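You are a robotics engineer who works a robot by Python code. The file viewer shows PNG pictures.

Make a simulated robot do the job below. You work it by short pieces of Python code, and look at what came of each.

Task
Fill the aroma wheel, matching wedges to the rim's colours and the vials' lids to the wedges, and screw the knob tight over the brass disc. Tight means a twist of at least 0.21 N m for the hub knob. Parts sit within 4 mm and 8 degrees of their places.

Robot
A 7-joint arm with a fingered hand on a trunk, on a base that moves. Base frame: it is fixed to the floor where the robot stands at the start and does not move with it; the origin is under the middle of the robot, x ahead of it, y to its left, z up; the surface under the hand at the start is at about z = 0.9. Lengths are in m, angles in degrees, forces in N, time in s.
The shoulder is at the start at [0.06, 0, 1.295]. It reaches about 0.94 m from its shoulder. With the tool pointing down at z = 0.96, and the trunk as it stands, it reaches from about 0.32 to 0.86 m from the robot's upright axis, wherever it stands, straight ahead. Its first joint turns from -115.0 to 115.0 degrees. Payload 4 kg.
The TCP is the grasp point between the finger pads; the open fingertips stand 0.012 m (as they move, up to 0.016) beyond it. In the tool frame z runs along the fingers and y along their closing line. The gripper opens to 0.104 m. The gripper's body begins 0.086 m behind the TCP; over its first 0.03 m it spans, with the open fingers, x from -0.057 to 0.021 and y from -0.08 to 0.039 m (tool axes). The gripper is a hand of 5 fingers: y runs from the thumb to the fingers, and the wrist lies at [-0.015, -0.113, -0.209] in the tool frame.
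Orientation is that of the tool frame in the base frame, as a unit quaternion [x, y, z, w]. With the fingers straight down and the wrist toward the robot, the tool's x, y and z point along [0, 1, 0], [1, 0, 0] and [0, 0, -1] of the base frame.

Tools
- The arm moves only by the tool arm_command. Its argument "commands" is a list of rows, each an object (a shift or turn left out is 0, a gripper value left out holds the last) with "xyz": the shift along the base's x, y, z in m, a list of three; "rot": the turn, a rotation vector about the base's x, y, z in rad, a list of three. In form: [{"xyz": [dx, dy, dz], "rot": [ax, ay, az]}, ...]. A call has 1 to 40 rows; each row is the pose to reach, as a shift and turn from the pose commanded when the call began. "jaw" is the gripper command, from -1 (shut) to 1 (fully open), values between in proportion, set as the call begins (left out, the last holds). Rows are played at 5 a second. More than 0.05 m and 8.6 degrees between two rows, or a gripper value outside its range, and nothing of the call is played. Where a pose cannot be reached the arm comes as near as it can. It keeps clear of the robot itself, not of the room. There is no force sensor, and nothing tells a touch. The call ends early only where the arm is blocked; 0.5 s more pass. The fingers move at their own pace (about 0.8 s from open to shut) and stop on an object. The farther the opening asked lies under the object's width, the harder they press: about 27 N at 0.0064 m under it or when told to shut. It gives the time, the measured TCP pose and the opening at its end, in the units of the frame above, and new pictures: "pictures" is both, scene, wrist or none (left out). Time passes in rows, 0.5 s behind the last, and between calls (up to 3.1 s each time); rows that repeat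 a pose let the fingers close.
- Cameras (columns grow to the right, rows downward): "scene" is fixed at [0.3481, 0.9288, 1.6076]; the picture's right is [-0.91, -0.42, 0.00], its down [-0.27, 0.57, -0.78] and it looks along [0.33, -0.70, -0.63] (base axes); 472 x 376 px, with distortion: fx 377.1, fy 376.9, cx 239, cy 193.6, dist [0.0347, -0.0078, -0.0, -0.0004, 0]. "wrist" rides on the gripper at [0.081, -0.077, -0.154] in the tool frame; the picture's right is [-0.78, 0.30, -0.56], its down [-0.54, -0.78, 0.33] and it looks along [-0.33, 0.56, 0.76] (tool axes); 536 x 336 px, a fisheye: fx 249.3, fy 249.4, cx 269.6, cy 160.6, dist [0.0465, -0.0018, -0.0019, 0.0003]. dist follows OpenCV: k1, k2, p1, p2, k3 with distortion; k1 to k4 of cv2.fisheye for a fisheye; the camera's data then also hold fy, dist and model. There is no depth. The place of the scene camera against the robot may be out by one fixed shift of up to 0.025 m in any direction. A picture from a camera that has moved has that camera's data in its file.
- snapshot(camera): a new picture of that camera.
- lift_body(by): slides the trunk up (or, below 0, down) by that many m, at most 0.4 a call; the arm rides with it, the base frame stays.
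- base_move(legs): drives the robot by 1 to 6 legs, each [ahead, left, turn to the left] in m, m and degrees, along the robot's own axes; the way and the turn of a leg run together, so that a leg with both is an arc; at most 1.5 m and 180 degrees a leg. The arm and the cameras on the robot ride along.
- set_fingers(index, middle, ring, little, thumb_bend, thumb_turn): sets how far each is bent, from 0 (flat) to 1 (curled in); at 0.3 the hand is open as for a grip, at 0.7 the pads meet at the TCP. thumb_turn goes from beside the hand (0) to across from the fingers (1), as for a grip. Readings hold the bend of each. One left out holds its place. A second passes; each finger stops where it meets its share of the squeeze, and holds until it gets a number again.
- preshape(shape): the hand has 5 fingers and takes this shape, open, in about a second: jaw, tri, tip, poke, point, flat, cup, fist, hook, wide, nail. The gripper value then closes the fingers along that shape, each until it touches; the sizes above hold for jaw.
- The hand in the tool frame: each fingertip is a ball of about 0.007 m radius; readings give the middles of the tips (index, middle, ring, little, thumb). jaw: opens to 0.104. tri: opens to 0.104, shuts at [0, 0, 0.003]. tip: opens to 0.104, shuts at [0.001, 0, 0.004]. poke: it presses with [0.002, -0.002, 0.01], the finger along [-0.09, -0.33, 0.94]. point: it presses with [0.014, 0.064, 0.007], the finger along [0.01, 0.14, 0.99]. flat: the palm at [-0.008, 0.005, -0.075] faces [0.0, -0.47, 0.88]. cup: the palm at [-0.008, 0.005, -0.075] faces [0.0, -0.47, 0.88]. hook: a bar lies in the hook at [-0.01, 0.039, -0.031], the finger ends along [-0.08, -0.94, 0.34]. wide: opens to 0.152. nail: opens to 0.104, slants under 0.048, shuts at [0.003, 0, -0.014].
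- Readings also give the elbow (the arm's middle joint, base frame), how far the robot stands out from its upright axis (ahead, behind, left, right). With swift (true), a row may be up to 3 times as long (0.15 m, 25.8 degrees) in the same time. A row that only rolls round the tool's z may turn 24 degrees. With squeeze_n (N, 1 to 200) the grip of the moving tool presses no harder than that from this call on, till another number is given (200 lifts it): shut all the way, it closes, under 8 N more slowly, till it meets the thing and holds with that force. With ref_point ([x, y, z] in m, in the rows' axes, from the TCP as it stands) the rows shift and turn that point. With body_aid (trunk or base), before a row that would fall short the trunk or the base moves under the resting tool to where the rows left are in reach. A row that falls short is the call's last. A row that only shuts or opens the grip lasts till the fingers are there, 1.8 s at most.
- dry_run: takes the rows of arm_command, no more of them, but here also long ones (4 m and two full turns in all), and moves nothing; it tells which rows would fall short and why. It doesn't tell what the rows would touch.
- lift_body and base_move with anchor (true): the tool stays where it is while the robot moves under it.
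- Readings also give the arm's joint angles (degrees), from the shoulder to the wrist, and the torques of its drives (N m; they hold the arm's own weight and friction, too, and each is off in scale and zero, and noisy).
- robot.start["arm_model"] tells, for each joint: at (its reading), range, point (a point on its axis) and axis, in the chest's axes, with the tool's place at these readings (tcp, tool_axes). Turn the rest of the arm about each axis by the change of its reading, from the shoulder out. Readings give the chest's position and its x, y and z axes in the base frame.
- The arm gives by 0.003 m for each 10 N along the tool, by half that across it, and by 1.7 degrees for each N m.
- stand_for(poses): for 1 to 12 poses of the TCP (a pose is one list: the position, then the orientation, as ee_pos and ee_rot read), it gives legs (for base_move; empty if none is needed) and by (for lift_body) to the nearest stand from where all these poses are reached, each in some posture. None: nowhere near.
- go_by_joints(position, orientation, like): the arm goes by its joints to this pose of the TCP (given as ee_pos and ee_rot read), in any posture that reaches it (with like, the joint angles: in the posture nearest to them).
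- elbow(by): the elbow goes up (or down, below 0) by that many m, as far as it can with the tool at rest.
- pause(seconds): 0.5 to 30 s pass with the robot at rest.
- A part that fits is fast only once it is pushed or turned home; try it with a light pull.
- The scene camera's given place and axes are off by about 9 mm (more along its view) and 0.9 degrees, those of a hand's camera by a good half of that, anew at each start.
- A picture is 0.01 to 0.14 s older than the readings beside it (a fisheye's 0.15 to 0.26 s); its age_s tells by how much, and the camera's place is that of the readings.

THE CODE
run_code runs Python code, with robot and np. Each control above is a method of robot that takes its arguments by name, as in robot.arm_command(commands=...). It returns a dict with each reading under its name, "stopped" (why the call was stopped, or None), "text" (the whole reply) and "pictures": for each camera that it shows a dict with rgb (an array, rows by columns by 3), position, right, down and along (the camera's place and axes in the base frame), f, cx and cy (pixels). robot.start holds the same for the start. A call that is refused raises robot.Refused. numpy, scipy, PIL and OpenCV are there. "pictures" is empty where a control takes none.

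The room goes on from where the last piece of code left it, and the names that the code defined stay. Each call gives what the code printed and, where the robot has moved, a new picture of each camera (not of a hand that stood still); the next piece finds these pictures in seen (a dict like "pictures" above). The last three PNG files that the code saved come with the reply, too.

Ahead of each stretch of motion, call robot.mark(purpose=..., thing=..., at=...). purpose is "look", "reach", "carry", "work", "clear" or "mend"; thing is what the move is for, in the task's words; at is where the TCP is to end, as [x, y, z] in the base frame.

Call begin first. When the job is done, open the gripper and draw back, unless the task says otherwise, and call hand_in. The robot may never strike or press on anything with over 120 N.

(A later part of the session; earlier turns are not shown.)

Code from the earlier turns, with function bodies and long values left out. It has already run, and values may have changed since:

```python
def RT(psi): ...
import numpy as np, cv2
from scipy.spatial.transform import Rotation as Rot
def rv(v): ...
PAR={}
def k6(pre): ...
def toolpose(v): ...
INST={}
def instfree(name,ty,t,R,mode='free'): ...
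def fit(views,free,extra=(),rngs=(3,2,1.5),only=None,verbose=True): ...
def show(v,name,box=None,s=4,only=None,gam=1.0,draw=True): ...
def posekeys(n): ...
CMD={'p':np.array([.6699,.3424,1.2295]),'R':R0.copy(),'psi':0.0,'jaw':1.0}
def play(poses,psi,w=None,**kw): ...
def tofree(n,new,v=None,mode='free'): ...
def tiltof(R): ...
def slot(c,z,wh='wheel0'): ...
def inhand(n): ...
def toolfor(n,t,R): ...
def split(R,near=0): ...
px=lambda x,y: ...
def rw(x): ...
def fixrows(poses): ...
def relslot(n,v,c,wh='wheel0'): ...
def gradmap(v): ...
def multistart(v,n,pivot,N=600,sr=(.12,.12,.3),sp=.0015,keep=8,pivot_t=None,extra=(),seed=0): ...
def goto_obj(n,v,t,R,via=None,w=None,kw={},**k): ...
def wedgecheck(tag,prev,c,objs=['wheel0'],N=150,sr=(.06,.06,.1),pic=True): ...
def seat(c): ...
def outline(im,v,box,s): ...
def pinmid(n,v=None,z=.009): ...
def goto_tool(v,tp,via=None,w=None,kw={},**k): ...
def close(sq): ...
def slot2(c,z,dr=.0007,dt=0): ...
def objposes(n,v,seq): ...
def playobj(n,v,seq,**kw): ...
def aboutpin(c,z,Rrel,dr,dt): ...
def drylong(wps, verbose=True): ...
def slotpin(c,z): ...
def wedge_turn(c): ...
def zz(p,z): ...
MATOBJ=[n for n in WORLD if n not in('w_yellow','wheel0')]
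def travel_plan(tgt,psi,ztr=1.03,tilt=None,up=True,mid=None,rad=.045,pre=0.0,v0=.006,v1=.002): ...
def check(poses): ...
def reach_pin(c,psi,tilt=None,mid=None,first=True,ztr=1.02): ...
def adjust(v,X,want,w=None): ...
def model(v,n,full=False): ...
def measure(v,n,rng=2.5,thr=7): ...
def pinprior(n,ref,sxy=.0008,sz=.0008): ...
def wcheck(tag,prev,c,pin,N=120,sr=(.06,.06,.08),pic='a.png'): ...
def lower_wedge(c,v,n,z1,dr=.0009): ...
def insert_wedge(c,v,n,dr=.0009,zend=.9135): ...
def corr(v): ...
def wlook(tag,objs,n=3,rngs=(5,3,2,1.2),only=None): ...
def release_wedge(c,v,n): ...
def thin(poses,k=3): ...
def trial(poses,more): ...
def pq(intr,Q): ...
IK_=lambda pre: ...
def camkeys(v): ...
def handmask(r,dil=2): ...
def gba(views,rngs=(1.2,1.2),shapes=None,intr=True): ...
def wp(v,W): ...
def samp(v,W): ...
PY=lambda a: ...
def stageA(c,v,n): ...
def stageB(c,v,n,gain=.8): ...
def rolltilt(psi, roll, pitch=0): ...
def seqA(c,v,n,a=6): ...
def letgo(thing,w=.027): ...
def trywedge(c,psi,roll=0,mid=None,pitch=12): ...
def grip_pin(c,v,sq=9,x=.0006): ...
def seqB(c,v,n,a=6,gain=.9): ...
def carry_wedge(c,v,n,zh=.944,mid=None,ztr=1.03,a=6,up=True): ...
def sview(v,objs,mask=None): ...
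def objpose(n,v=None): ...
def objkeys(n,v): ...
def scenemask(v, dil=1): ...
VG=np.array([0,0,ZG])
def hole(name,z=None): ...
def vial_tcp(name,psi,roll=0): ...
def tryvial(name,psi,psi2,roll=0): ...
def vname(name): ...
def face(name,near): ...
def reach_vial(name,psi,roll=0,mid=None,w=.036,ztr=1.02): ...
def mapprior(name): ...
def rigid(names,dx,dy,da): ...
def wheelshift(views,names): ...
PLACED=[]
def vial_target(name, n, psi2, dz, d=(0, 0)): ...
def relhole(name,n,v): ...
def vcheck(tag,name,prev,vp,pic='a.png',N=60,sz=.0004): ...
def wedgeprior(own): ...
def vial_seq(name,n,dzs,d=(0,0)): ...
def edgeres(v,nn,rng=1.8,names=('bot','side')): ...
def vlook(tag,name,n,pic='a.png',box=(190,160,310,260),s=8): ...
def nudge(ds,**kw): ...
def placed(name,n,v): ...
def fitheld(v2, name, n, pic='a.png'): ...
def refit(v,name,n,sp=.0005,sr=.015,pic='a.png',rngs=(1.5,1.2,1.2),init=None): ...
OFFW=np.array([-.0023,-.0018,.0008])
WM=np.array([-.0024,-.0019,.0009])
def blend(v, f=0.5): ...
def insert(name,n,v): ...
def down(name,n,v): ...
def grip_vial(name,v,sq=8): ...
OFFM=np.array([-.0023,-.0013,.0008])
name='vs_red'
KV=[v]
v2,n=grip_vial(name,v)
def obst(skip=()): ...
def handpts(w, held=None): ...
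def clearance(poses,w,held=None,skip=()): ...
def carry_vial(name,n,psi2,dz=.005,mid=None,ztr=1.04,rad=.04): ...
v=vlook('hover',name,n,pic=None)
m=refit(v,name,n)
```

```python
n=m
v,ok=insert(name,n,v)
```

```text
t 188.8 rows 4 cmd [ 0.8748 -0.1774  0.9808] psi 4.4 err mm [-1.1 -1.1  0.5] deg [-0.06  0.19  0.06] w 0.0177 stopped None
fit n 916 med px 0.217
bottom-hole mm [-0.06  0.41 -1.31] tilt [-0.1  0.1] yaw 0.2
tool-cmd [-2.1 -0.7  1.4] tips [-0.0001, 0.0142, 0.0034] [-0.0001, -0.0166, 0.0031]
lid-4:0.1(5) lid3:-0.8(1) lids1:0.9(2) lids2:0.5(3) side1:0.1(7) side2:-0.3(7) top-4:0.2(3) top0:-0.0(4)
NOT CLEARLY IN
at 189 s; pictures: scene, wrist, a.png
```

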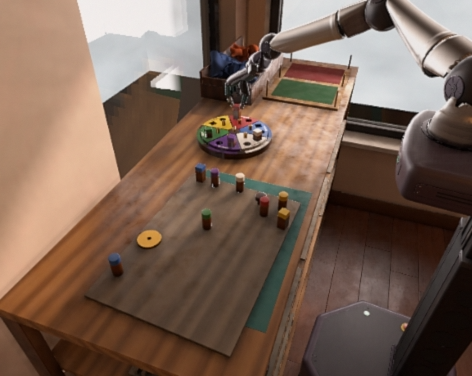

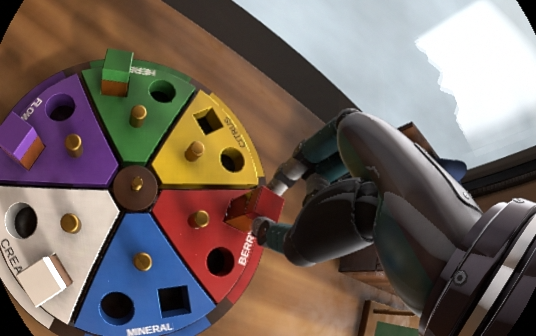

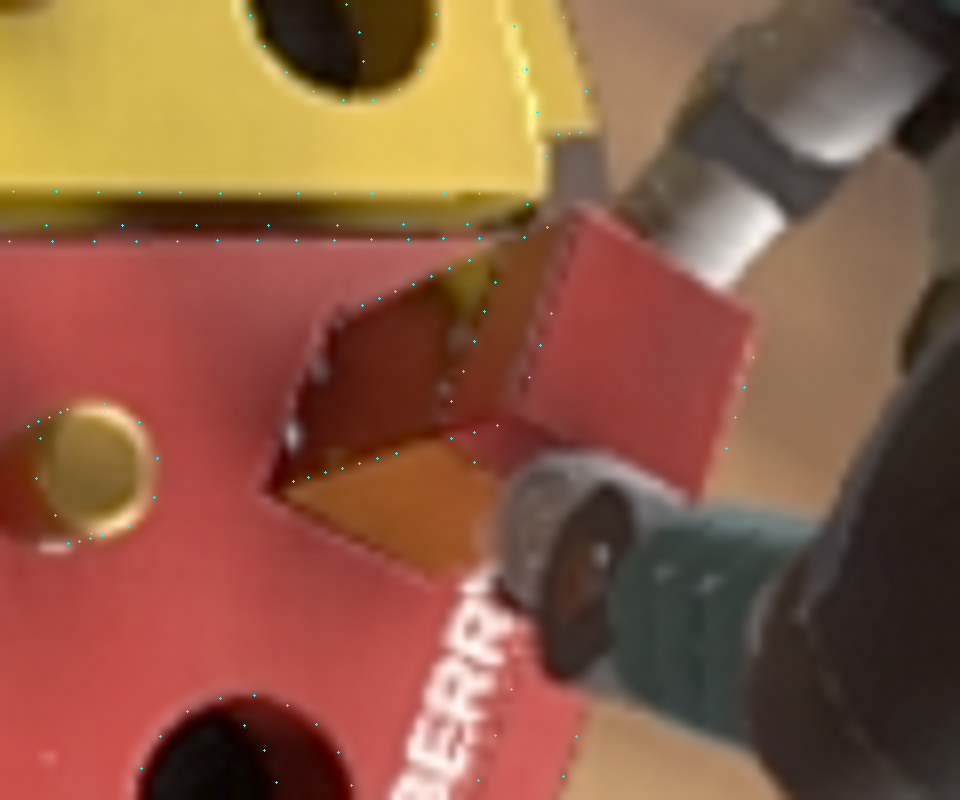

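```python
nudge([(0,-.2,-2),(0,-.2,-2.8)])
v=vlook('enter2',name,n)
```

```text
t 189.4 rows 2 cmd [ 0.8748 -0.1776  0.978 ] psi 4.4 err mm [-1.8 -1.   1.6] deg [-0.06  0.19  0.06] w 0.0177 stopped None
fit n 914 med px 0.229
bottom-hole mm [-0.71  0.8  -3.8 ] tilt [-0.1  0.1] yaw 0.2
tool-cmd [-2.7 -0.1  1.7] tips [-0.0001, 0.0142, 0.0034] [-0.0001, -0.0166, 0.0031]
lid-4:-0.5(4) lid3:-0.6(1) lids1:0.1(2) lids2:0.6(3) side1:0.1(7) side2:-0.2(7) top-4:0.2(3) top0:-0.0(4)
at 189 s; pictures: scene, wrist, a.png
```

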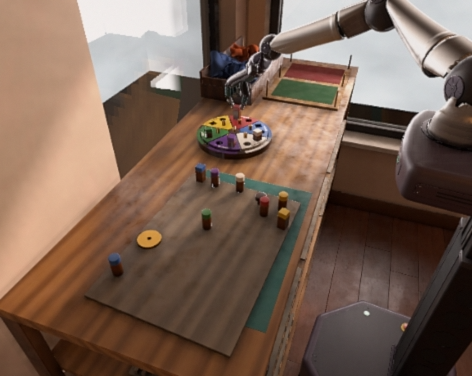

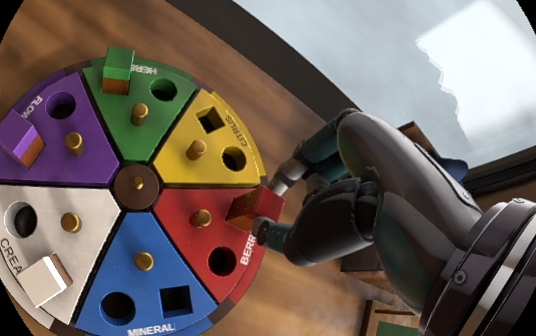

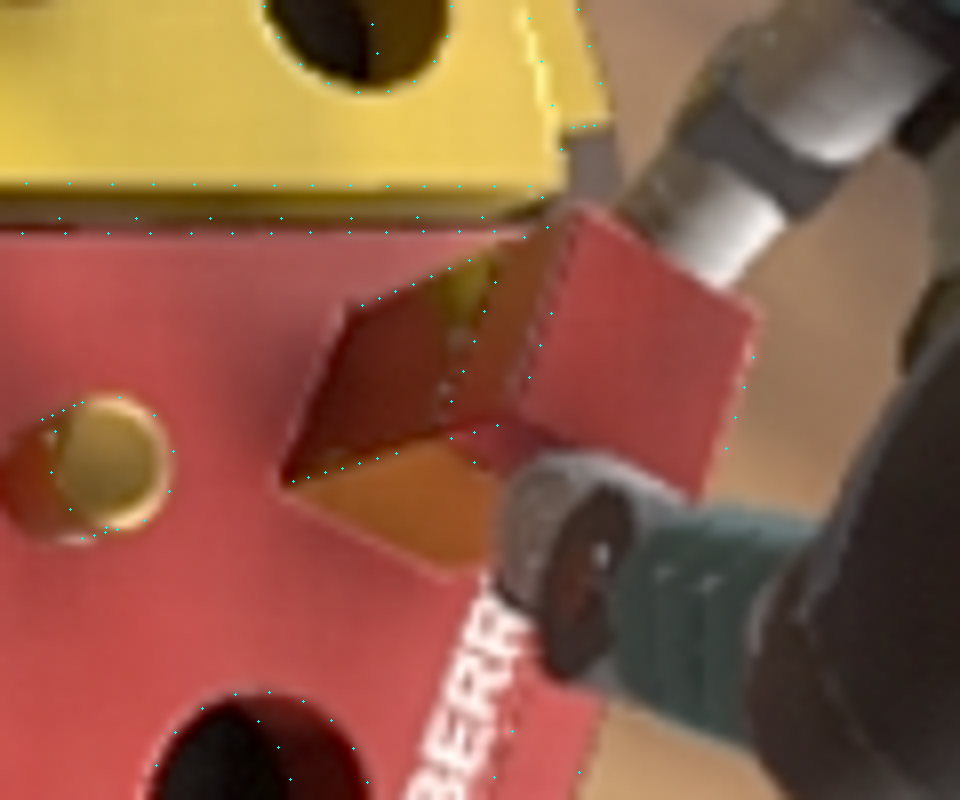

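```python
v=down(name,n,v)
def insert(name,n,v):
    b=blend(v); off=corr(b)[0]; b['cmd']=(b['cmd'][0]+[0,0,off[2]-.0012],b['cmd'][1])
    playobj(n,b,vial_seq(name,n,[.002,.0005,-.002,-.003]))
    v1=vlook('enter',name,n)
    if v1['rel']['e'][2]>-.0018: print('NOT CLEARLY IN'); return v1,False
    return v1,True
for ps,ps2 in((-9.2,-24.2),(80.8,65.8),(80.8,-24.2)): print(tryvial('vs_yellow',ps,ps2))
```

```text
t 190.4 rows 4 cmd [ 0.8753 -0.1776  0.9614] psi 4.2 err mm [-2.7 -1.6  2.9] deg [-0.13  0.29  0.22] w 0.0178 stopped None
fit n 867 med px 0.226
bottom-hole mm [ -0.31   0.1  -19.31] tilt [-0.1  0.1] yaw 0.1
tool-cmd [-2.8 -0.8  2.7] tips [-0.0001, 0.0142, 0.0034] [-0.0003, -0.0172, 0.0032]
lid-4:-0.4(5) lid3:-0.4(1) lids1:0.4(2) lids2:0.5(2) side1:0.3(4) side2:0.2(4) top-4:0.2(3) top0:0.6(4)
vs_yellow -9.2 -24.2 0 18 13 every row is in reach
True
vs_yellow 80.8 65.8 0 18 13 would fall short: row 11, 12, 13 (row 11: joint 4 at its end (1 is at the shoulder); short by 0.053 m and 1.0 degrees; no clear posture reaches the last pose from here; it does with the base 0.2 m ahe
False
vs_yellow 80.8 -24.2 0 18 17 every row is in reach
True
at 190 s; pictures: scene, wrist, b.png
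```

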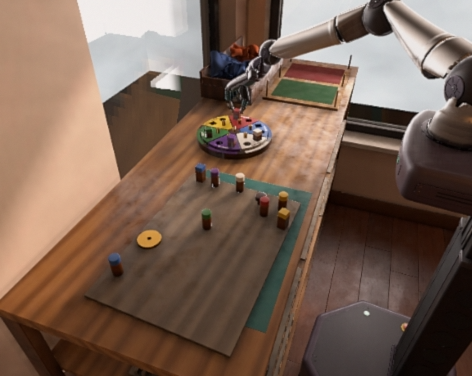

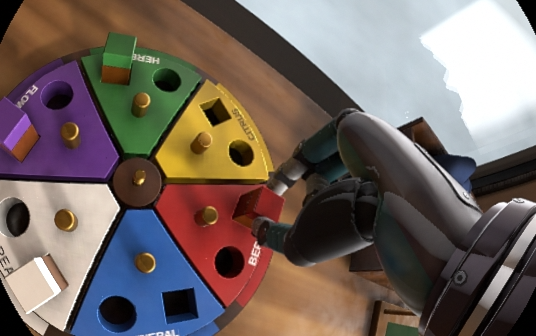

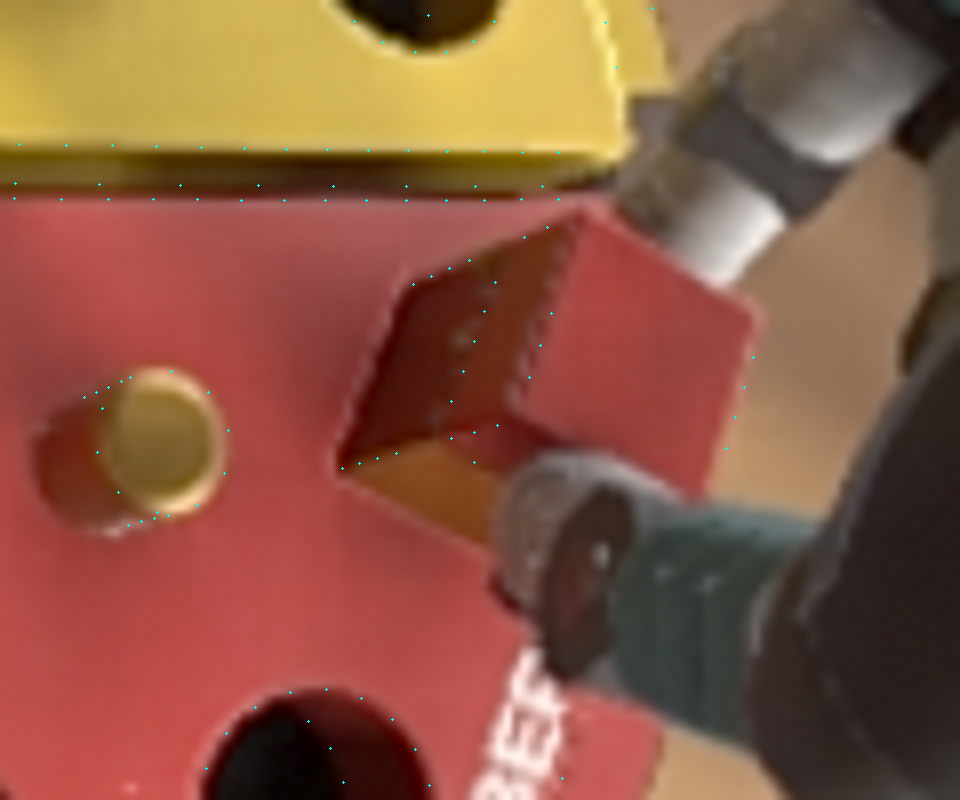

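```python
def reach_vial(name,psi,roll=0,mid=None,w=.036,ztr=1.02,last=None):
    if name[:2]=='vs': psi=face(name,psi)
    pk=vial_tcp(name,psi,roll)
    poses=travel_plan(pk+[0,0,.004]-OFFM,psi,ztr,rolltilt(psi,roll),mid=mid,v0=.004); assert check(poses)
    assert clearance(poses,w,skip=(name,PLACED[-1]))>.003
    robot.mark(purpose='reach',thing=vname(name),at=pk.tolist())
    r=play(poses,psi,w=w);print(r['joint angles'])
    v=wlook('at '+name,list(MATOBJ)); fit([v],k6('T'+v['id'])+posekeys(name),extra=[mapprior(name)],rngs=(1.5,1.2),verbose=False)
    t,R=toolpose(v); print('off',t-CMD['p'],'vial in tool',R.T@(objpose(name)[0]+VG-t),'yaw',np.degrees(PAR[name+'.c'])%90); return v
placed(name,n,v)
letgo(vname(name),w=.033)
name='vs_yellow'
v=reach_vial(name,-9.2)
show(v,'a.png',(150,110,350,290),5,gam=.7)
```

```text
t 191.9 rows 1 cmd [ 0.8753 -0.1776  0.9614] psi 4.2 err mm [-2.4 -1.3 -0.1] deg [-0.13  0.29  0.22] w 0.033 stopped None
clearance 13.9 mm ('vr_red', array([0.539, 0.257, 0.964]))
t 196.9 rows 18 cmd [0.5412 0.2591 0.9634] psi -9.2 err mm [-2.3 -0.5  1.6] deg [-0.24  0.1  -0.13] w 0.0356 stopped None
[-55.4, 49.5, -18.0, 134.1, 35.0, -28.9, 20.7]
fit n 337 med px 0.274
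off [-0.0018 -0.0006  0.0014] vial in tool [-0.     -0.0014  0.0081] yaw 80.99386588571953
at 197 s; pictures: scene, wrist, a.png
```

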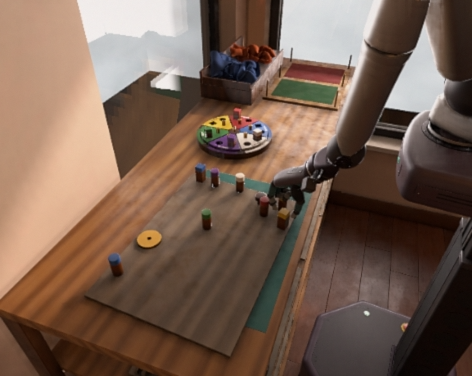

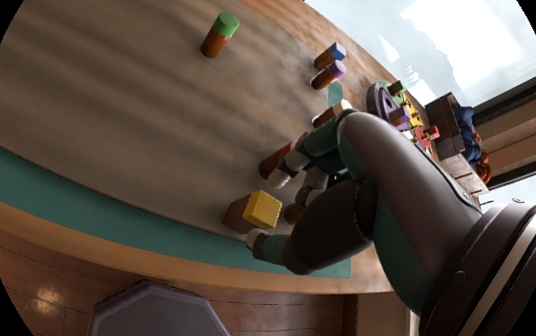

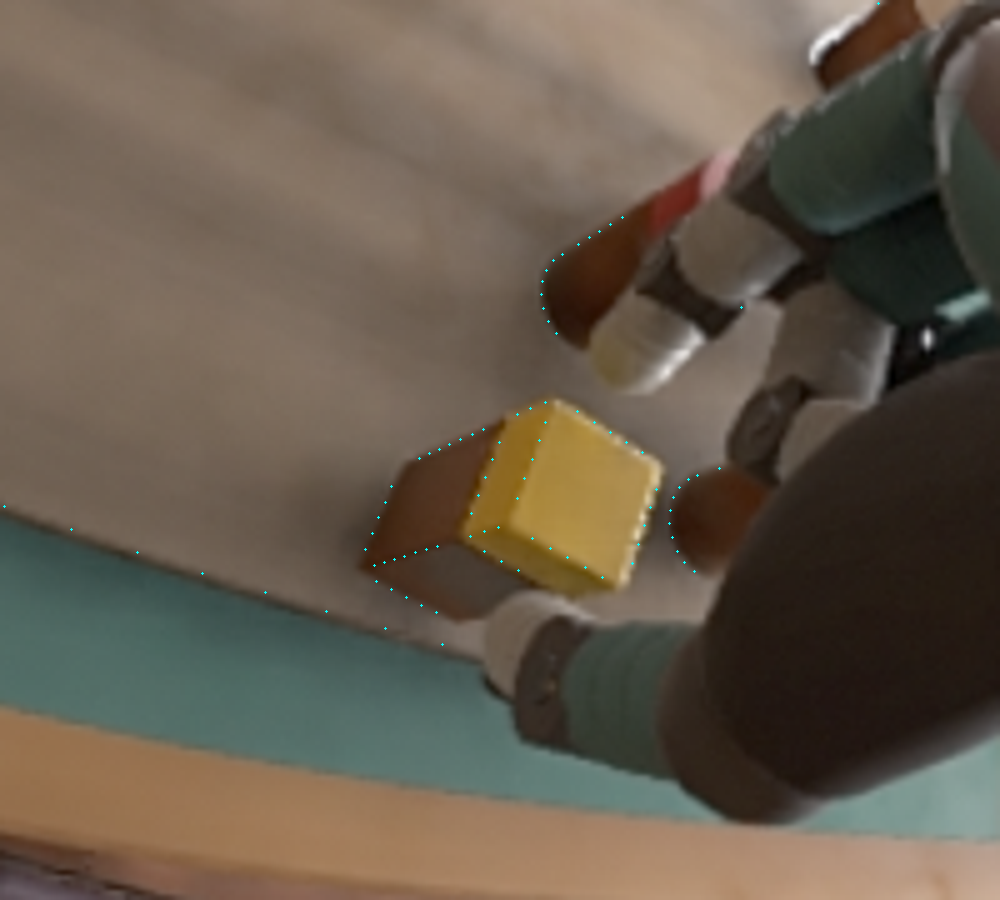

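```python
v2,n=grip_vial(name,v)
```

```text
t 197.6 rows 2 cmd [0.5394 0.259  0.9588] psi -9.2 err mm [-0.7 -0.8  1.1] deg [-0.24  0.1  -0.29] w 0.0356 stopped None
t 199.2 rows 1 cmd [0.5394 0.259  0.9588] psi -9.2 err mm [-0.8 -0.8  1. ] deg [-0.24  0.1  -0.29] w 0.0183 stopped None
[0.0012, 0.015, 0.0038] [0.0, -0.0167, 0.0027]
fit n 285 med px 0.287
off [-1.3 -1.   0.7]
scores [np.float64(19.9), np.float64(19.9), np.float64(19.9)]
grip pt [ 1.0532 -0.4816  2.5531] foot moved [-0.7  0.7  0.2] tilt [0.2 0.5] turn 1.5
bot-4:0.2(5) bot3:-0.1(5) lid-4:-0.2(5) lids1:0.3(1) lids2:0.1(3) side1:0.1(7) side2:-0.7(7) top-4:0.3(3) top0:-0.2(5)
at 199 s; pictures: scene, wrist, a.png
```

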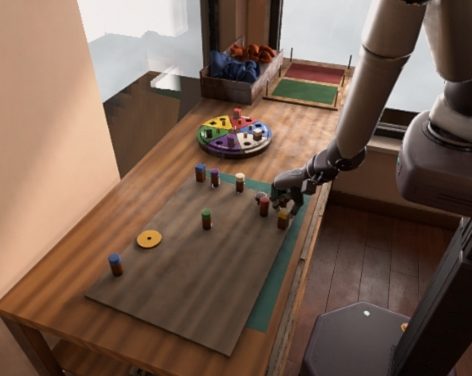

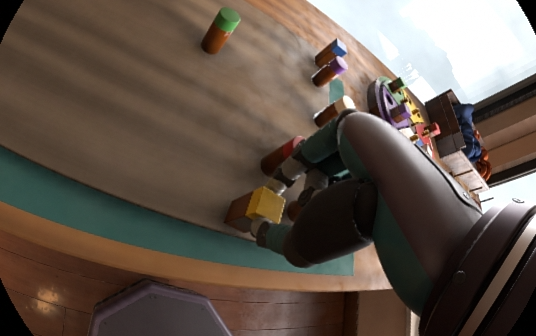

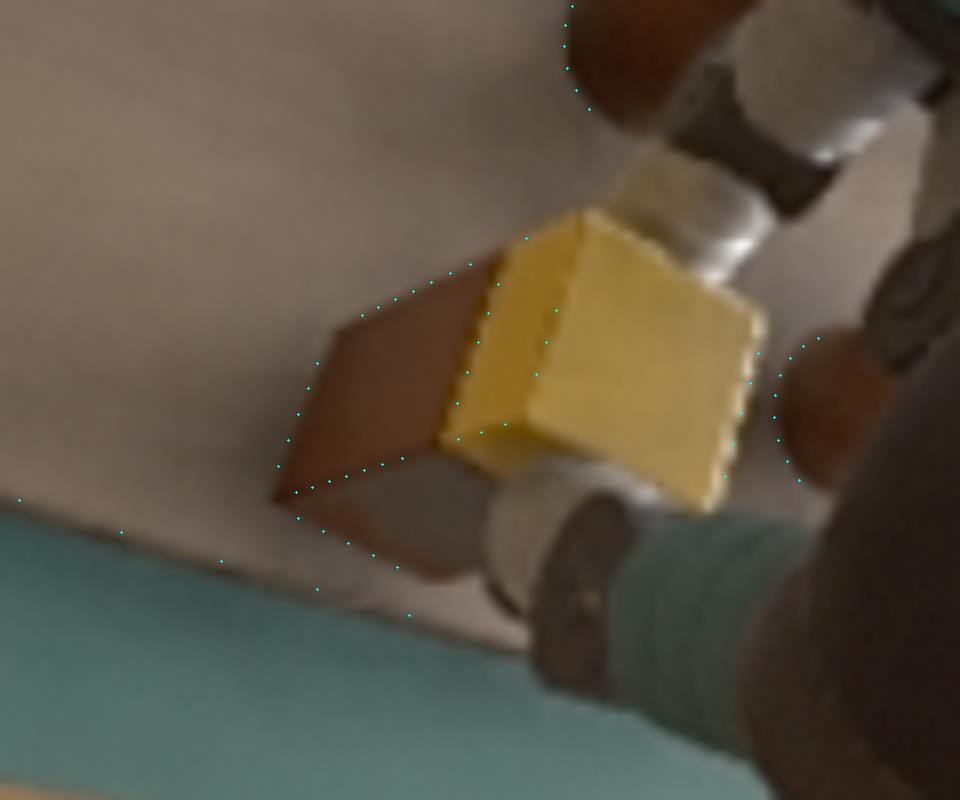

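```python
OFFW=np.array([-.0024,-.0014,.001]); WM=OFFW.copy()
carry_vial(name,n,-24.2)
v=vlook('hover',name,n,pic=None); m=refit(v,name,n)
```

```text
clearance 19.0 mm ('vr_red', array([0.537, 0.258, 0.96 ]))
t 204.1 rows 18 cmd [ 0.9358 -0.107   0.9867] psi -26.1 err mm [-2.8 -3.3 -0.4] deg [-0.02 -0.18  0.07] w 0.0174 stopped None
[11.7, 72.7, -11.9, 52.2, 7.6, 18.7, 8.0]
fit n 492 med px 0.168
bottom-hole mm [-0.32 -1.45  3.5 ] tilt [ 0.1 -0.2] yaw 0.1
tool-cmd [-2.8 -3.  -0.5] tips [0.0012, 0.015, 0.0038] [0.001, -0.0171, 0.0028]
bot-4:-1.0(5) bot3:0.1(5) lid-4:-1.2(5) lids1:0.5(1) lids2:1.1(3) side1:0.9(7) side2:0.5(7) top-4:-0.9(3) top0:0.6(5)
foot shift [0.88 0.11 0.09] grip shift [0.64 0.05 0.09] rot [-0.1  0.3  0.4]
bottom-hole mm [ 0.16 -0.7   3.41] tilt [ 0.4 -0.4] yaw -0.4
bot-4:-0.0(5) bot3:0.0(5) lid-4:-0.4(5) lids1:-0.3(1) lids2:0.4(3) side1:0.0(7) side2:-0.4(7) top-4:0.1(3) top0:-0.1(5)
at 204 s; pictures: scene, wrist, a.png
```

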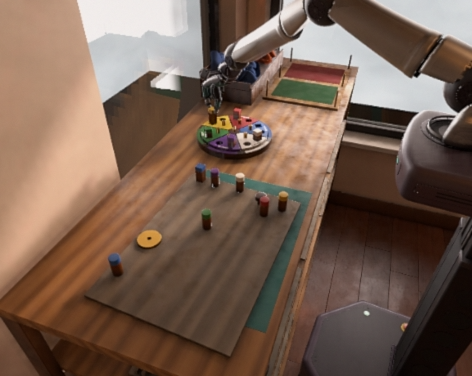

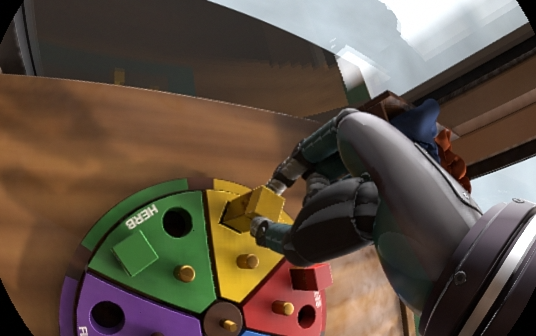

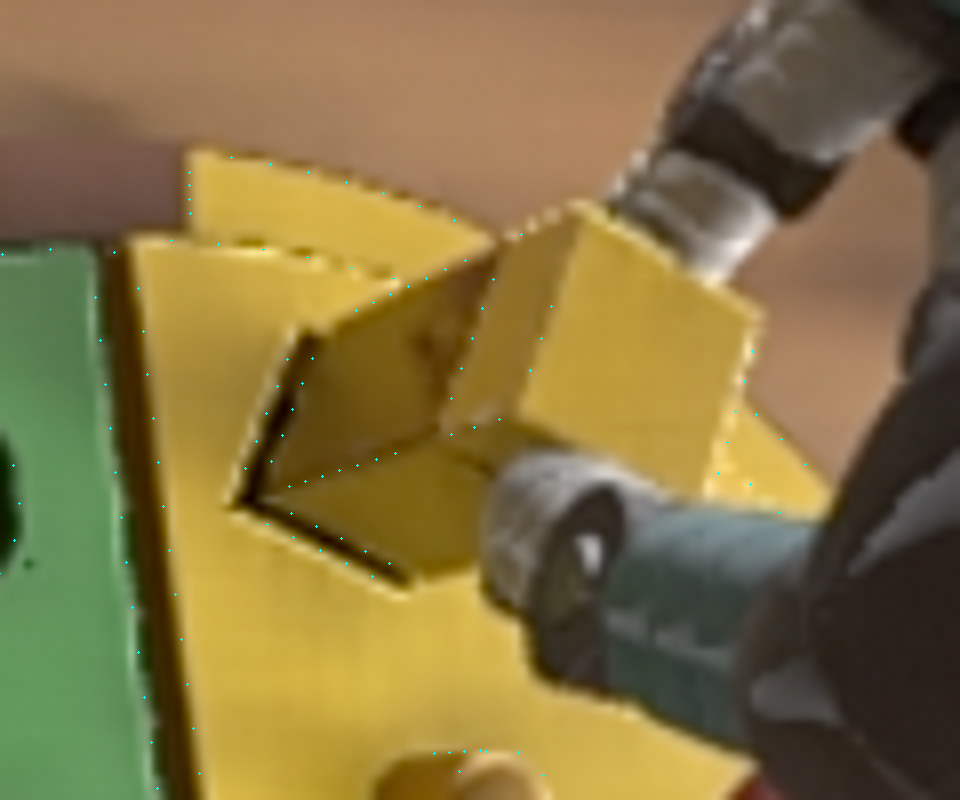

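```python
n=m
v,ok=insert(name,n,v)
```

```text
t 205.2 rows 4 cmd [ 0.9357 -0.1067  0.9786] psi -25.7 err mm [-1.1 -2.6  0.8] deg [ 0.28  0.24 -0.3 ] w 0.0174 stopped None
fit n 474 med px 0.174
bottom-hole mm [ 0.05  0.45 -3.29] tilt [0.2 0.3] yaw -0.3
tool-cmd [-2.3 -1.9  0.9] tips [0.0012, 0.015, 0.0038] [0.001, -0.0171, 0.0028]
lid-4:-0.3(5) lids1:-0.2(1) lids2:0.6(3) side1:0.1(7) side2:-0.4(7) top-4:-0.1(3) top0:-0.1(5)
at 205 s; pictures: scene, wrist, a.png
```

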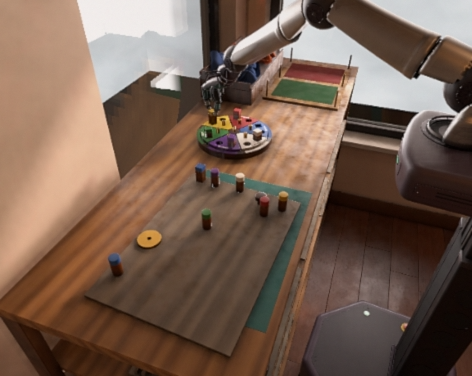

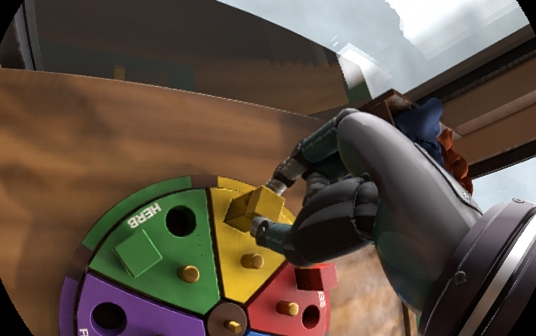

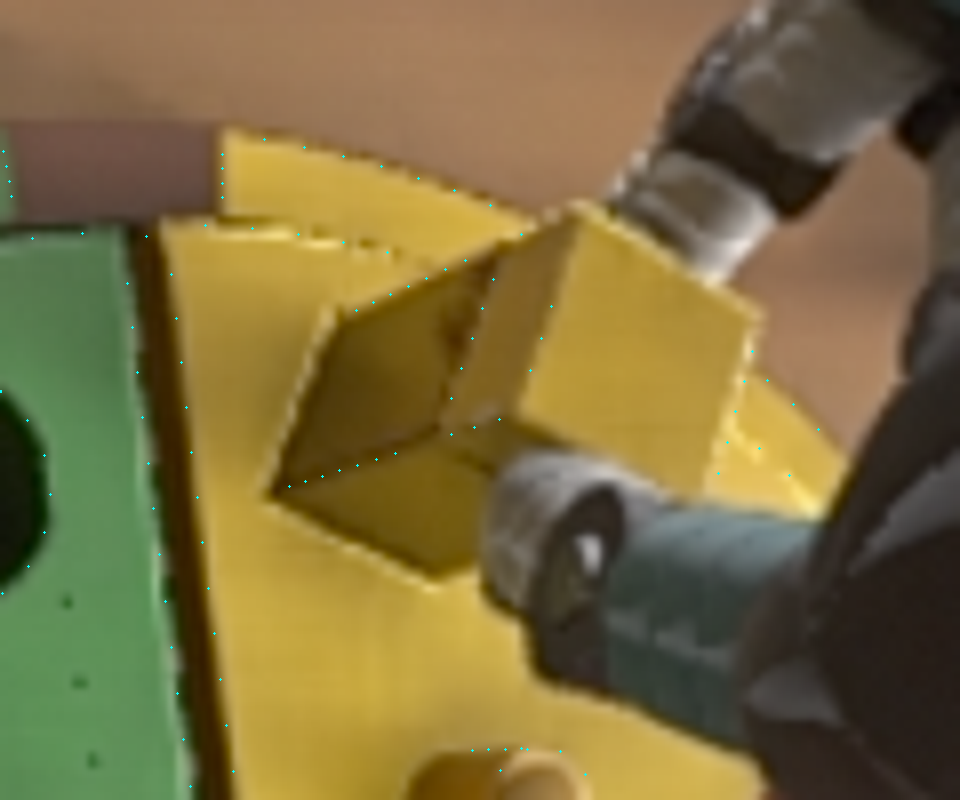

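```python
def down(name,n,v):
    b=blend(v); off=corr(b)[0]; b['cmd']=(b['cmd'][0]+[0,0,off[2]-.0012],b['cmd'][1])
    playobj(n,b,vial_seq(name,n,[-.008,-.015,-.0192,-.0203])); return vlook('down',name,n,pic='b.png')
v=down(name,n,v)
def statclear(p,psi,w,O):
    R=RT(psi); best=1
    for b,r in handpts(w):
        q=p+R@b
        for o,c,zt,ro in O:
            dh=np.linalg.norm(q[:2]-c)-ro; dz=q[2]-zt; best=min(best,(np.hypot(max(dh,0),max(dz,0)) if max(dh,dz)>0 else max(dh,dz))-r)
    return best
rest=[o for o in MATOBJ if o[:2] in('vr','vs')]
PS=np.arange(-60,111,10)
print('      ',PS)
for o in rest:
    pk=objpose(o)[0]+VG+[0,0,.0035]; pl=hole(o)[0]+[0,0,-.0196+.049]
    Oall=[(k,hole(k)[0][:2],.969,.013 if k[:2]=='vs' else .0114) for k in [t+'_'+c for t in('vr','vs') for c in('green','purple','white','blue','red','yellow')] if k!=o]
    Osq=[x for x in Oall if x[0][:2]=='vs']
    print(o,'pick',np.array([int(statclear(pk,ps,.036,obst((o,)))*1e3) for ps in PS]).clip(max=99))
    print(o,'plac',np.array([int(statclear(pl,ps,.033,Oall)*1e3) for ps in PS]))
```

```text
t 206.2 rows 4 cmd [ 0.9355 -0.1073  0.9613] psi -25.4 err mm [-0.9 -2.3  2. ] deg [ 0.02  0.25 -0.06] w 0.0176 stopped None
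fit n 439 med px 0.181
bottom-hole mm [  0.54  -0.29 -19.53] tilt [-0.3  0.1] yaw 0.2
tool-cmd [-1.8 -1.7  2. ] tips [0.0012, 0.015, 0.0038] [0.001, -0.0171, 0.0028]
lid-4:-0.2(5) lids1:-0.3(1) lids2:0.5(3) side1:0.0(4) side2:-0.3(4) top-4:0.2(3) top0:1.3(5)
       [-60 -50 -40 -30 -20 -10   0  10  20  30  40  50  60  70  80  90 100 110]
vr_purple pick [17 11  6  1 -2 -5 -5 -4 -1  3  8 14 19 24 28 30 26 22]
vr_purple plac [11  6  3  0  0 -5 -5 -5 -5 -1  3  9 14 19 23 27 22 16]
vr_red pick [ 7  8  8  9 12 15 18 14  9  4  1  1  2  6 11 11  9  8]
vr_red plac [ 9  4  0 -2 -3 -4 -5 -5 -4  0  3  8 14 19 23 25 20 15]
vr_yellow pick [33 30 26 23 20 18 18 15 10  6  3  2  4  7 12 17 23 28]
vr_yellow plac [14 19 23 26 21 15 10  5  1  0  0 -4 -5 -5 -4  0  3  8]
vr_white pick [42 38 34 32 27 23 20 20 21 25 29 35 41 46 52 54 50 46]
vr_white plac [14 19 23 26 21 16 11  6  2  0  0 -5 -5 -5 -5 -1  3  8]
vr_green pick [99 99 99 99 99 99 99 99 95 92 90 90 92 96 99 99 99 99]
vr_green plac [-5 -5 -5 -1  3  8 14 19 23 27 22 16 10  5  1  0 -1 -3]
vr_blue pick [99 99 99 99 99 99 99 99 99 99 99 99 99 99 99 99 99 99]
vr_blue plac [-5 -5 -4  0  3  9 14 19 23 27 22 16 11  6  3  0  0 -5]
vs_blue pick [21 15  9  4  0 -3 -4 -2  1  6 12 17 23 27 32 34 30 26]
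vs_blue plac [-5 -5 -4  0  0  1  4  9 14 19 25 25 21 16 11  6  1 -2]
at 206 s; pictures: scene, wrist, b.png
```

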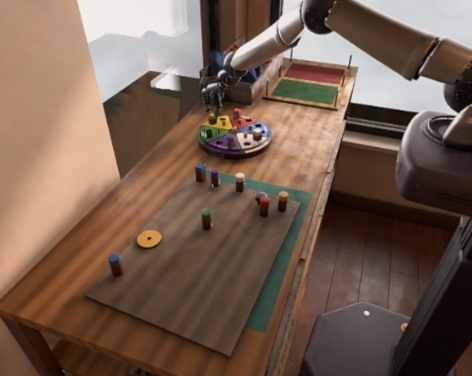

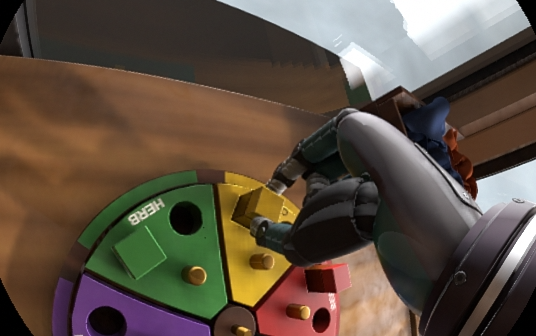

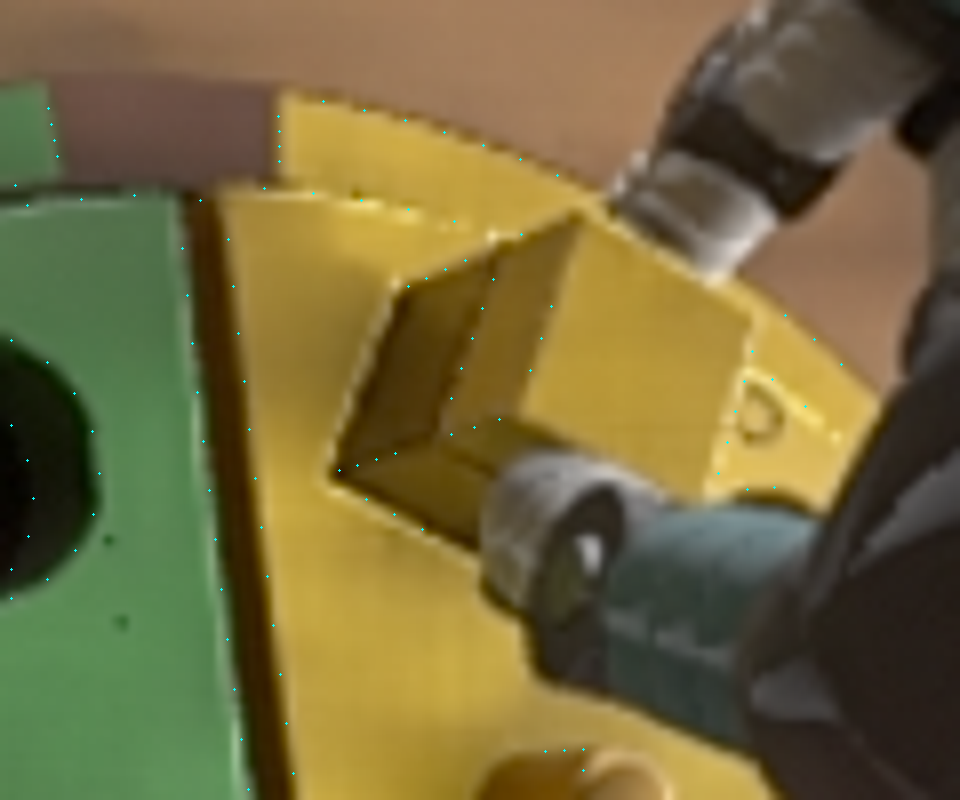

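```python
placed(name,n,v)
print(tryvial('vr_yellow',-25,-30))
letgo(vname(name),w=.033)
name='vr_yellow'
v=reach_vial(name,-25)
show(v,'a.png',(150,110,350,290),5,gam=.7)
```

```text
vr_yellow -25 -30 0 17 13 every row is in reach
True
t 207.6 rows 1 cmd [ 0.9355 -0.1073  0.9613] psi -25.4 err mm [-2.8 -1.1  1.5] deg [ 0.06  0.4  -0.06] w 0.0322 stopped None
clearance 23.9 mm ('knob0', array([0.563, 0.194, 0.964]))
t 212.1 rows 17 cmd [0.5654 0.1957 0.9634] psi -25.0 err mm [-1.1 -2.   1.1] deg [-0.16  0.04  0.25] w 0.0343 stopped None
[-52.5, 51.7, -25.1, 132.9, 36.2, -23.2, 28.3]
fit n 457 med px 0.328
off [-0.0023 -0.0003  0.001 ] vial in tool [-0.0003 -0.0007  0.0077] yaw 0.0
at 212 s; pictures: scene, wrist, a.png
```

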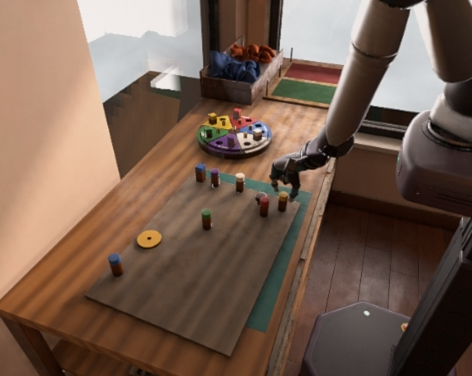

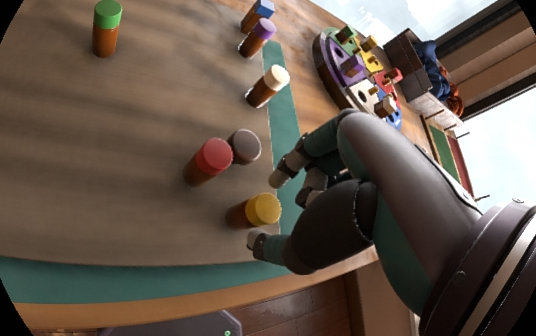

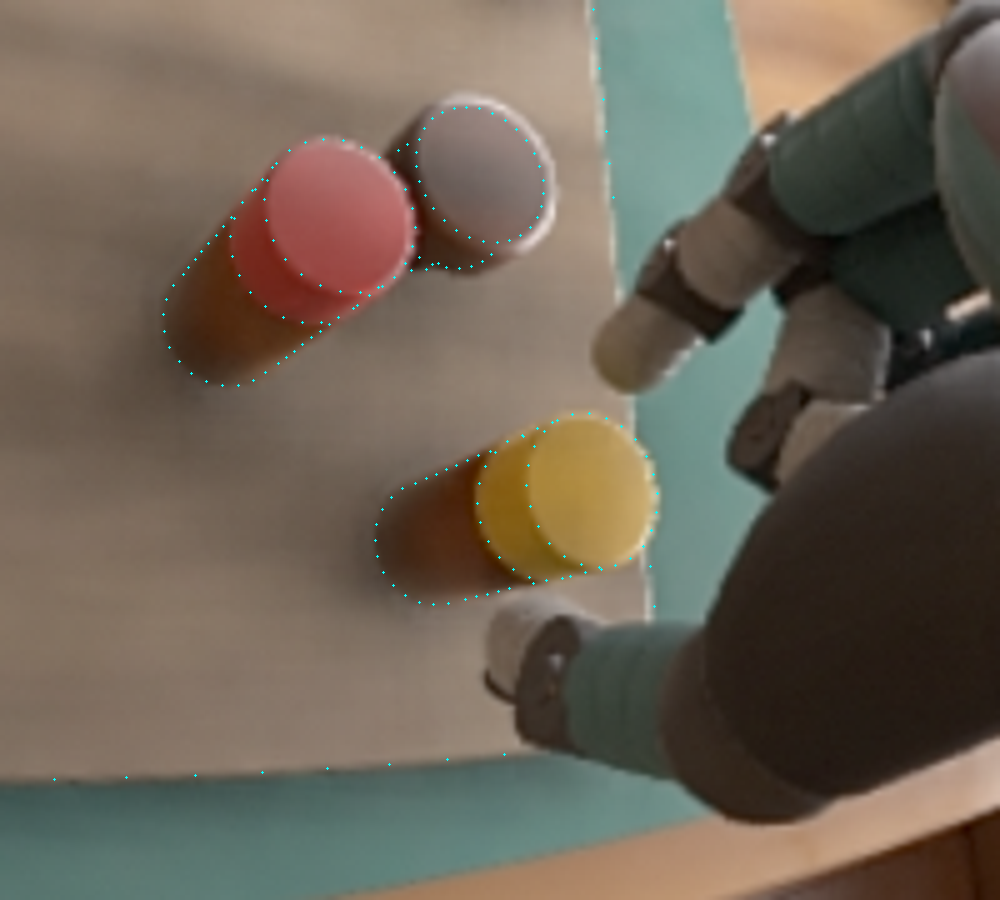

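```python
KV.append(v)
v2,n=grip_vial(name,v); KV.append(v2)
```

```text
t 212.8 rows 2 cmd [0.5642 0.1956 0.9592] psi -25.0 err mm [-2.5 -3.2  1.4] deg [-0.16  0.04  0.25] w 0.0343 stopped None
t 214.4 rows 1 cmd [0.5642 0.1956 0.9592] psi -25.0 err mm [-2.4 -3.1  1.3] deg [-0.1  -0.06  0.25] w 0.0153 stopped None
[-0.0001, 0.0149, 0.0046] [-0.0003, -0.0185, 0.0033]
fit n 375 med px 0.323
off [-1.8 -1.8  1.1]
scores [np.float64(15.6), np.float64(15.6), np.float64(15.6)]
grip pt [ 2.0411 -1.5815  3.3914] foot moved [-0.8  1.3  0.2] tilt [0.5 0.3] turn 0.0
bot-4:0.4(1) bot-3:0.0(3) bot-2:-0.1(1) bot2:-0.2(3) bot3:-0.0(3) bot4:0.5(2) lid-4:-0.7(1) lid-3:-0.1(3) lid-2:-0.2(1) lid3:-0.0(1) lid4:-0.3(2) lids1:-0.1(2) side1:0.1(7) side2:0.6(1) top-4:0.1(1) top-3:-0.5(2) top0:-0.0(4) top1:-1.0(1) top3:0.1(1) top4:0.3(2)
at 214 s; pictures: scene, wrist, a.png
```

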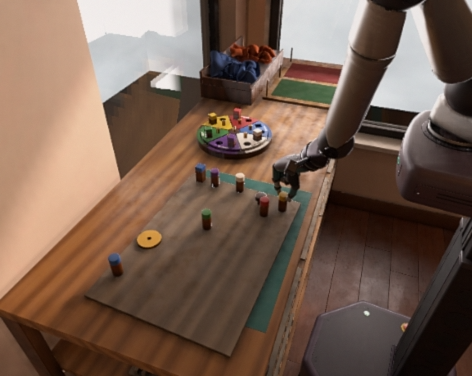

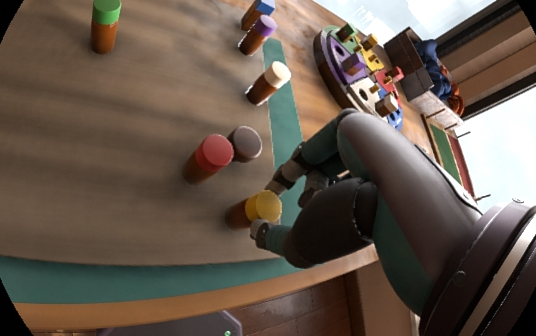

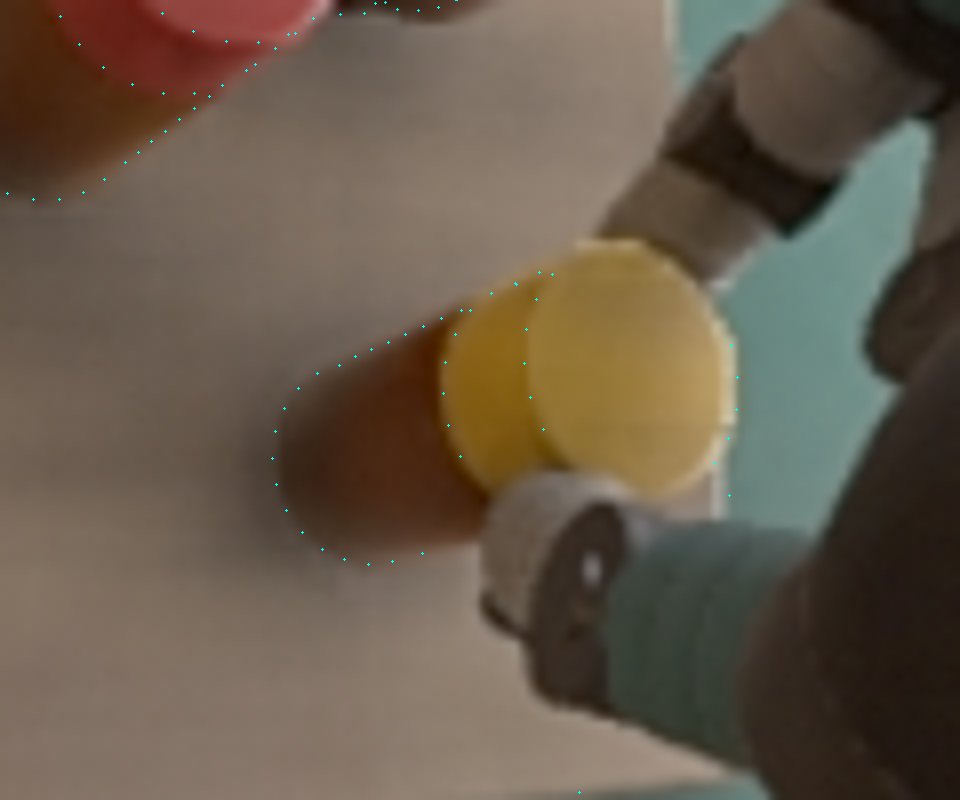

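```python
carry_vial(name,n,-30)
v=vlook('hover',name,n,pic=None); m=refit(v,name,n)
```

```text
clearance 16.8 mm ('p_vs_yellow', array([ 0.916, -0.15 ,  1.004]))
t 219.0 rows 17 cmd [ 0.9181 -0.1485  0.9876] psi -30.0 err mm [-2.6 -0.2 -1. ] deg [-0.11  0.12  0.  ] w 0.0154 stopped None
[14.0, 72.4, -13.7, 53.4, 9.6, 18.2, 7.8]
fit n 599 med px 0.202
bottom-hole mm [ 0.27 -0.14  2.9 ] tilt [-0.  0.] yaw 0.0
tool-cmd [-2.1 -1.5 -1.1] tips [-0.0005, 0.0141, 0.0047] [-0.0003, -0.0185, 0.0033]
bot-4:-0.6(1) bot-3:-0.4(3) bot-2:1.1(1) bot2:-0.4(3) bot3:-0.6(3) bot4:-0.6(2) lid-4:-0.8(1) lid-3:0.1(3) lid-2:0.6(1) lid3:-0.8(1) lid4:-0.4(2) lids1:-0.6(2) side1:0.3(7) side2:0.5(1) top-4:-1.0(1) top0:0.5(4) top1:0.8(1) top3:-0.8(1) top4:-0.6(2)
foot shift [ 0.38 -0.47  0.12] grip shift [ 0.4  -0.25  0.12] rot [ 0.3 -0.  -0. ]
bottom-hole mm [0.06 0.43 2.77] tilt [0.1 0.3] yaw 0.0
bot-4:-0.1(1) bot-3:-0.1(3) bot-2:1.2(1) bot2:-0.1(3) bot3:-0.1(3) bot4:0.0(2) lid-4:-0.2(1) lid-3:0.5(3) lid-2:0.8(1) lid3:-0.2(1) lid4:0.3(2) lids1:0.1(2) side1:0.3(7) side2:0.4(2) top-4:-0.3(1) top-3:-0.1(2) top0:-0.0(4) top1:0.3(1) top3:-0.2(1) top4:0.0(2)
at 219 s; pictures: scene, wrist, a.png
```

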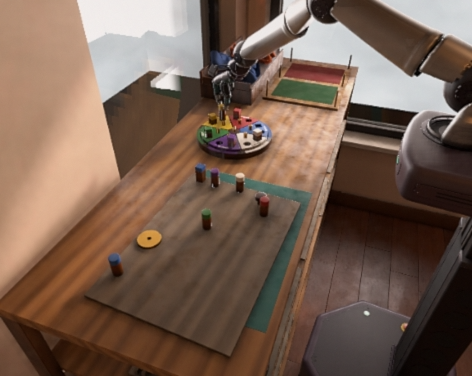

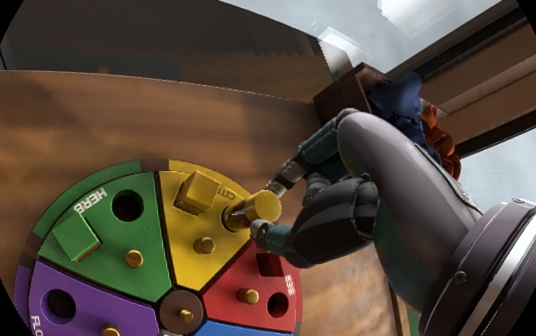

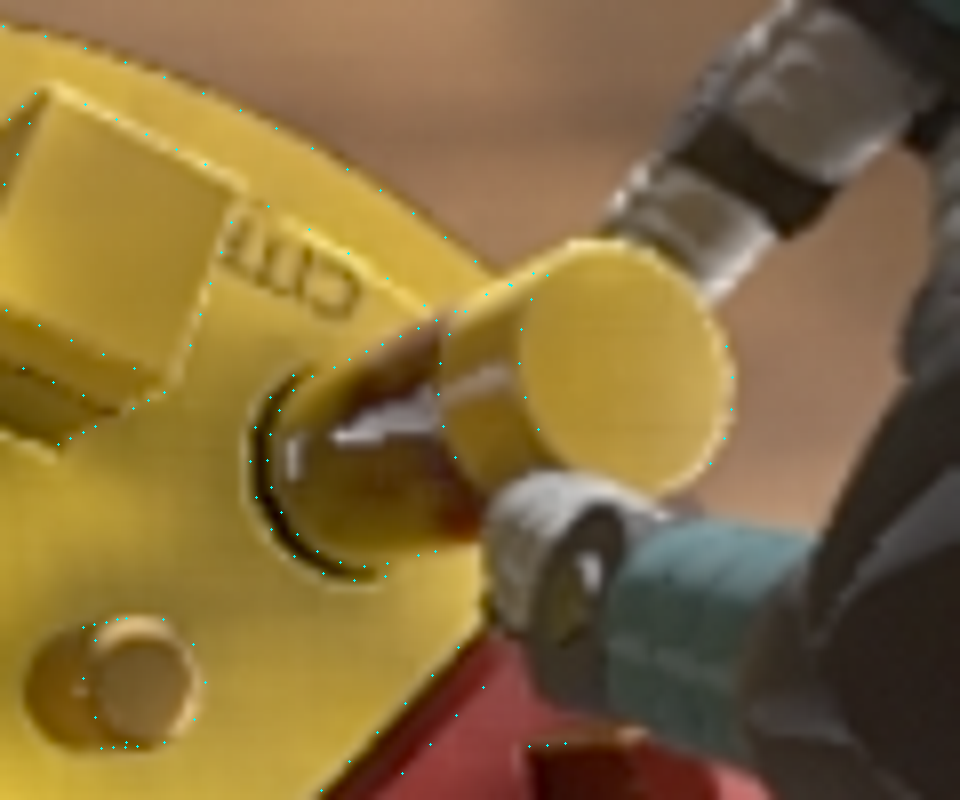

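```python
n=m
v,ok=insert(name,n,v)
if ok: v=down(name,n,v)
print(tryvial('vr_white',-30,-30))
```

```text
t 220.3 rows 4 cmd [ 0.918  -0.1489  0.9795] psi -30.0 err mm [-2.3 -0.3  0.3] deg [-0.07  0.25  0.  ] w 0.0154 stopped None
fit n 566 med px 0.196
bottom-hole mm [ 0.19  0.99 -3.37] tilt [0.1 0.2] yaw 0.0
tool-cmd [-1.9 -0.5  0.8] tips [-0.0005, 0.0141, 0.0047] [-0.0003, -0.0185, 0.0033]
lid-4:-0.2(1) lid-3:0.5(3) lid-2:0.9(1) lid3:-0.1(1) lid4:0.3(2) lids1:-0.9(2) side1:-0.5(6) side2:1.2(2) top-4:-0.4(1) top-3:0.0(2) top0:-0.0(4) top1:0.3(1) top3:-0.2(1) top4:0.0(2)
t 221.5 rows 4 cmd [ 0.9179 -0.1494  0.9622] psi -30.0 err mm [-2.8 -1.3  1.5] deg [0.21 0.04 0.11] w 0.0154 stopped None
fit n 524 med px 0.202
bottom-hole mm [ -0.06   1.02 -19.72] tilt [ 0.3 -0.2] yaw 0.0
tool-cmd [-2.4 -0.2  1.8] tips [-0.0005, 0.0141, 0.0047] [-0.0003, -0.0185, 0.0033]
lid-4:-0.2(1) lid-3:0.4(3) lid-2:0.8(1) lid3:-0.3(1) lid4:-0.8(2) lids1:-0.9(2) side1:1.0(4) top-4:0.4(1) top-3:0.0(2) top0:-0.0(4) top1:-0.5(1) top3:0.1(1) top4:0.1(2)
vr_white -30 -30 0 15 12 every row is in reach
True
at 222 s; pictures: scene, wrist, a.png, b.png
```

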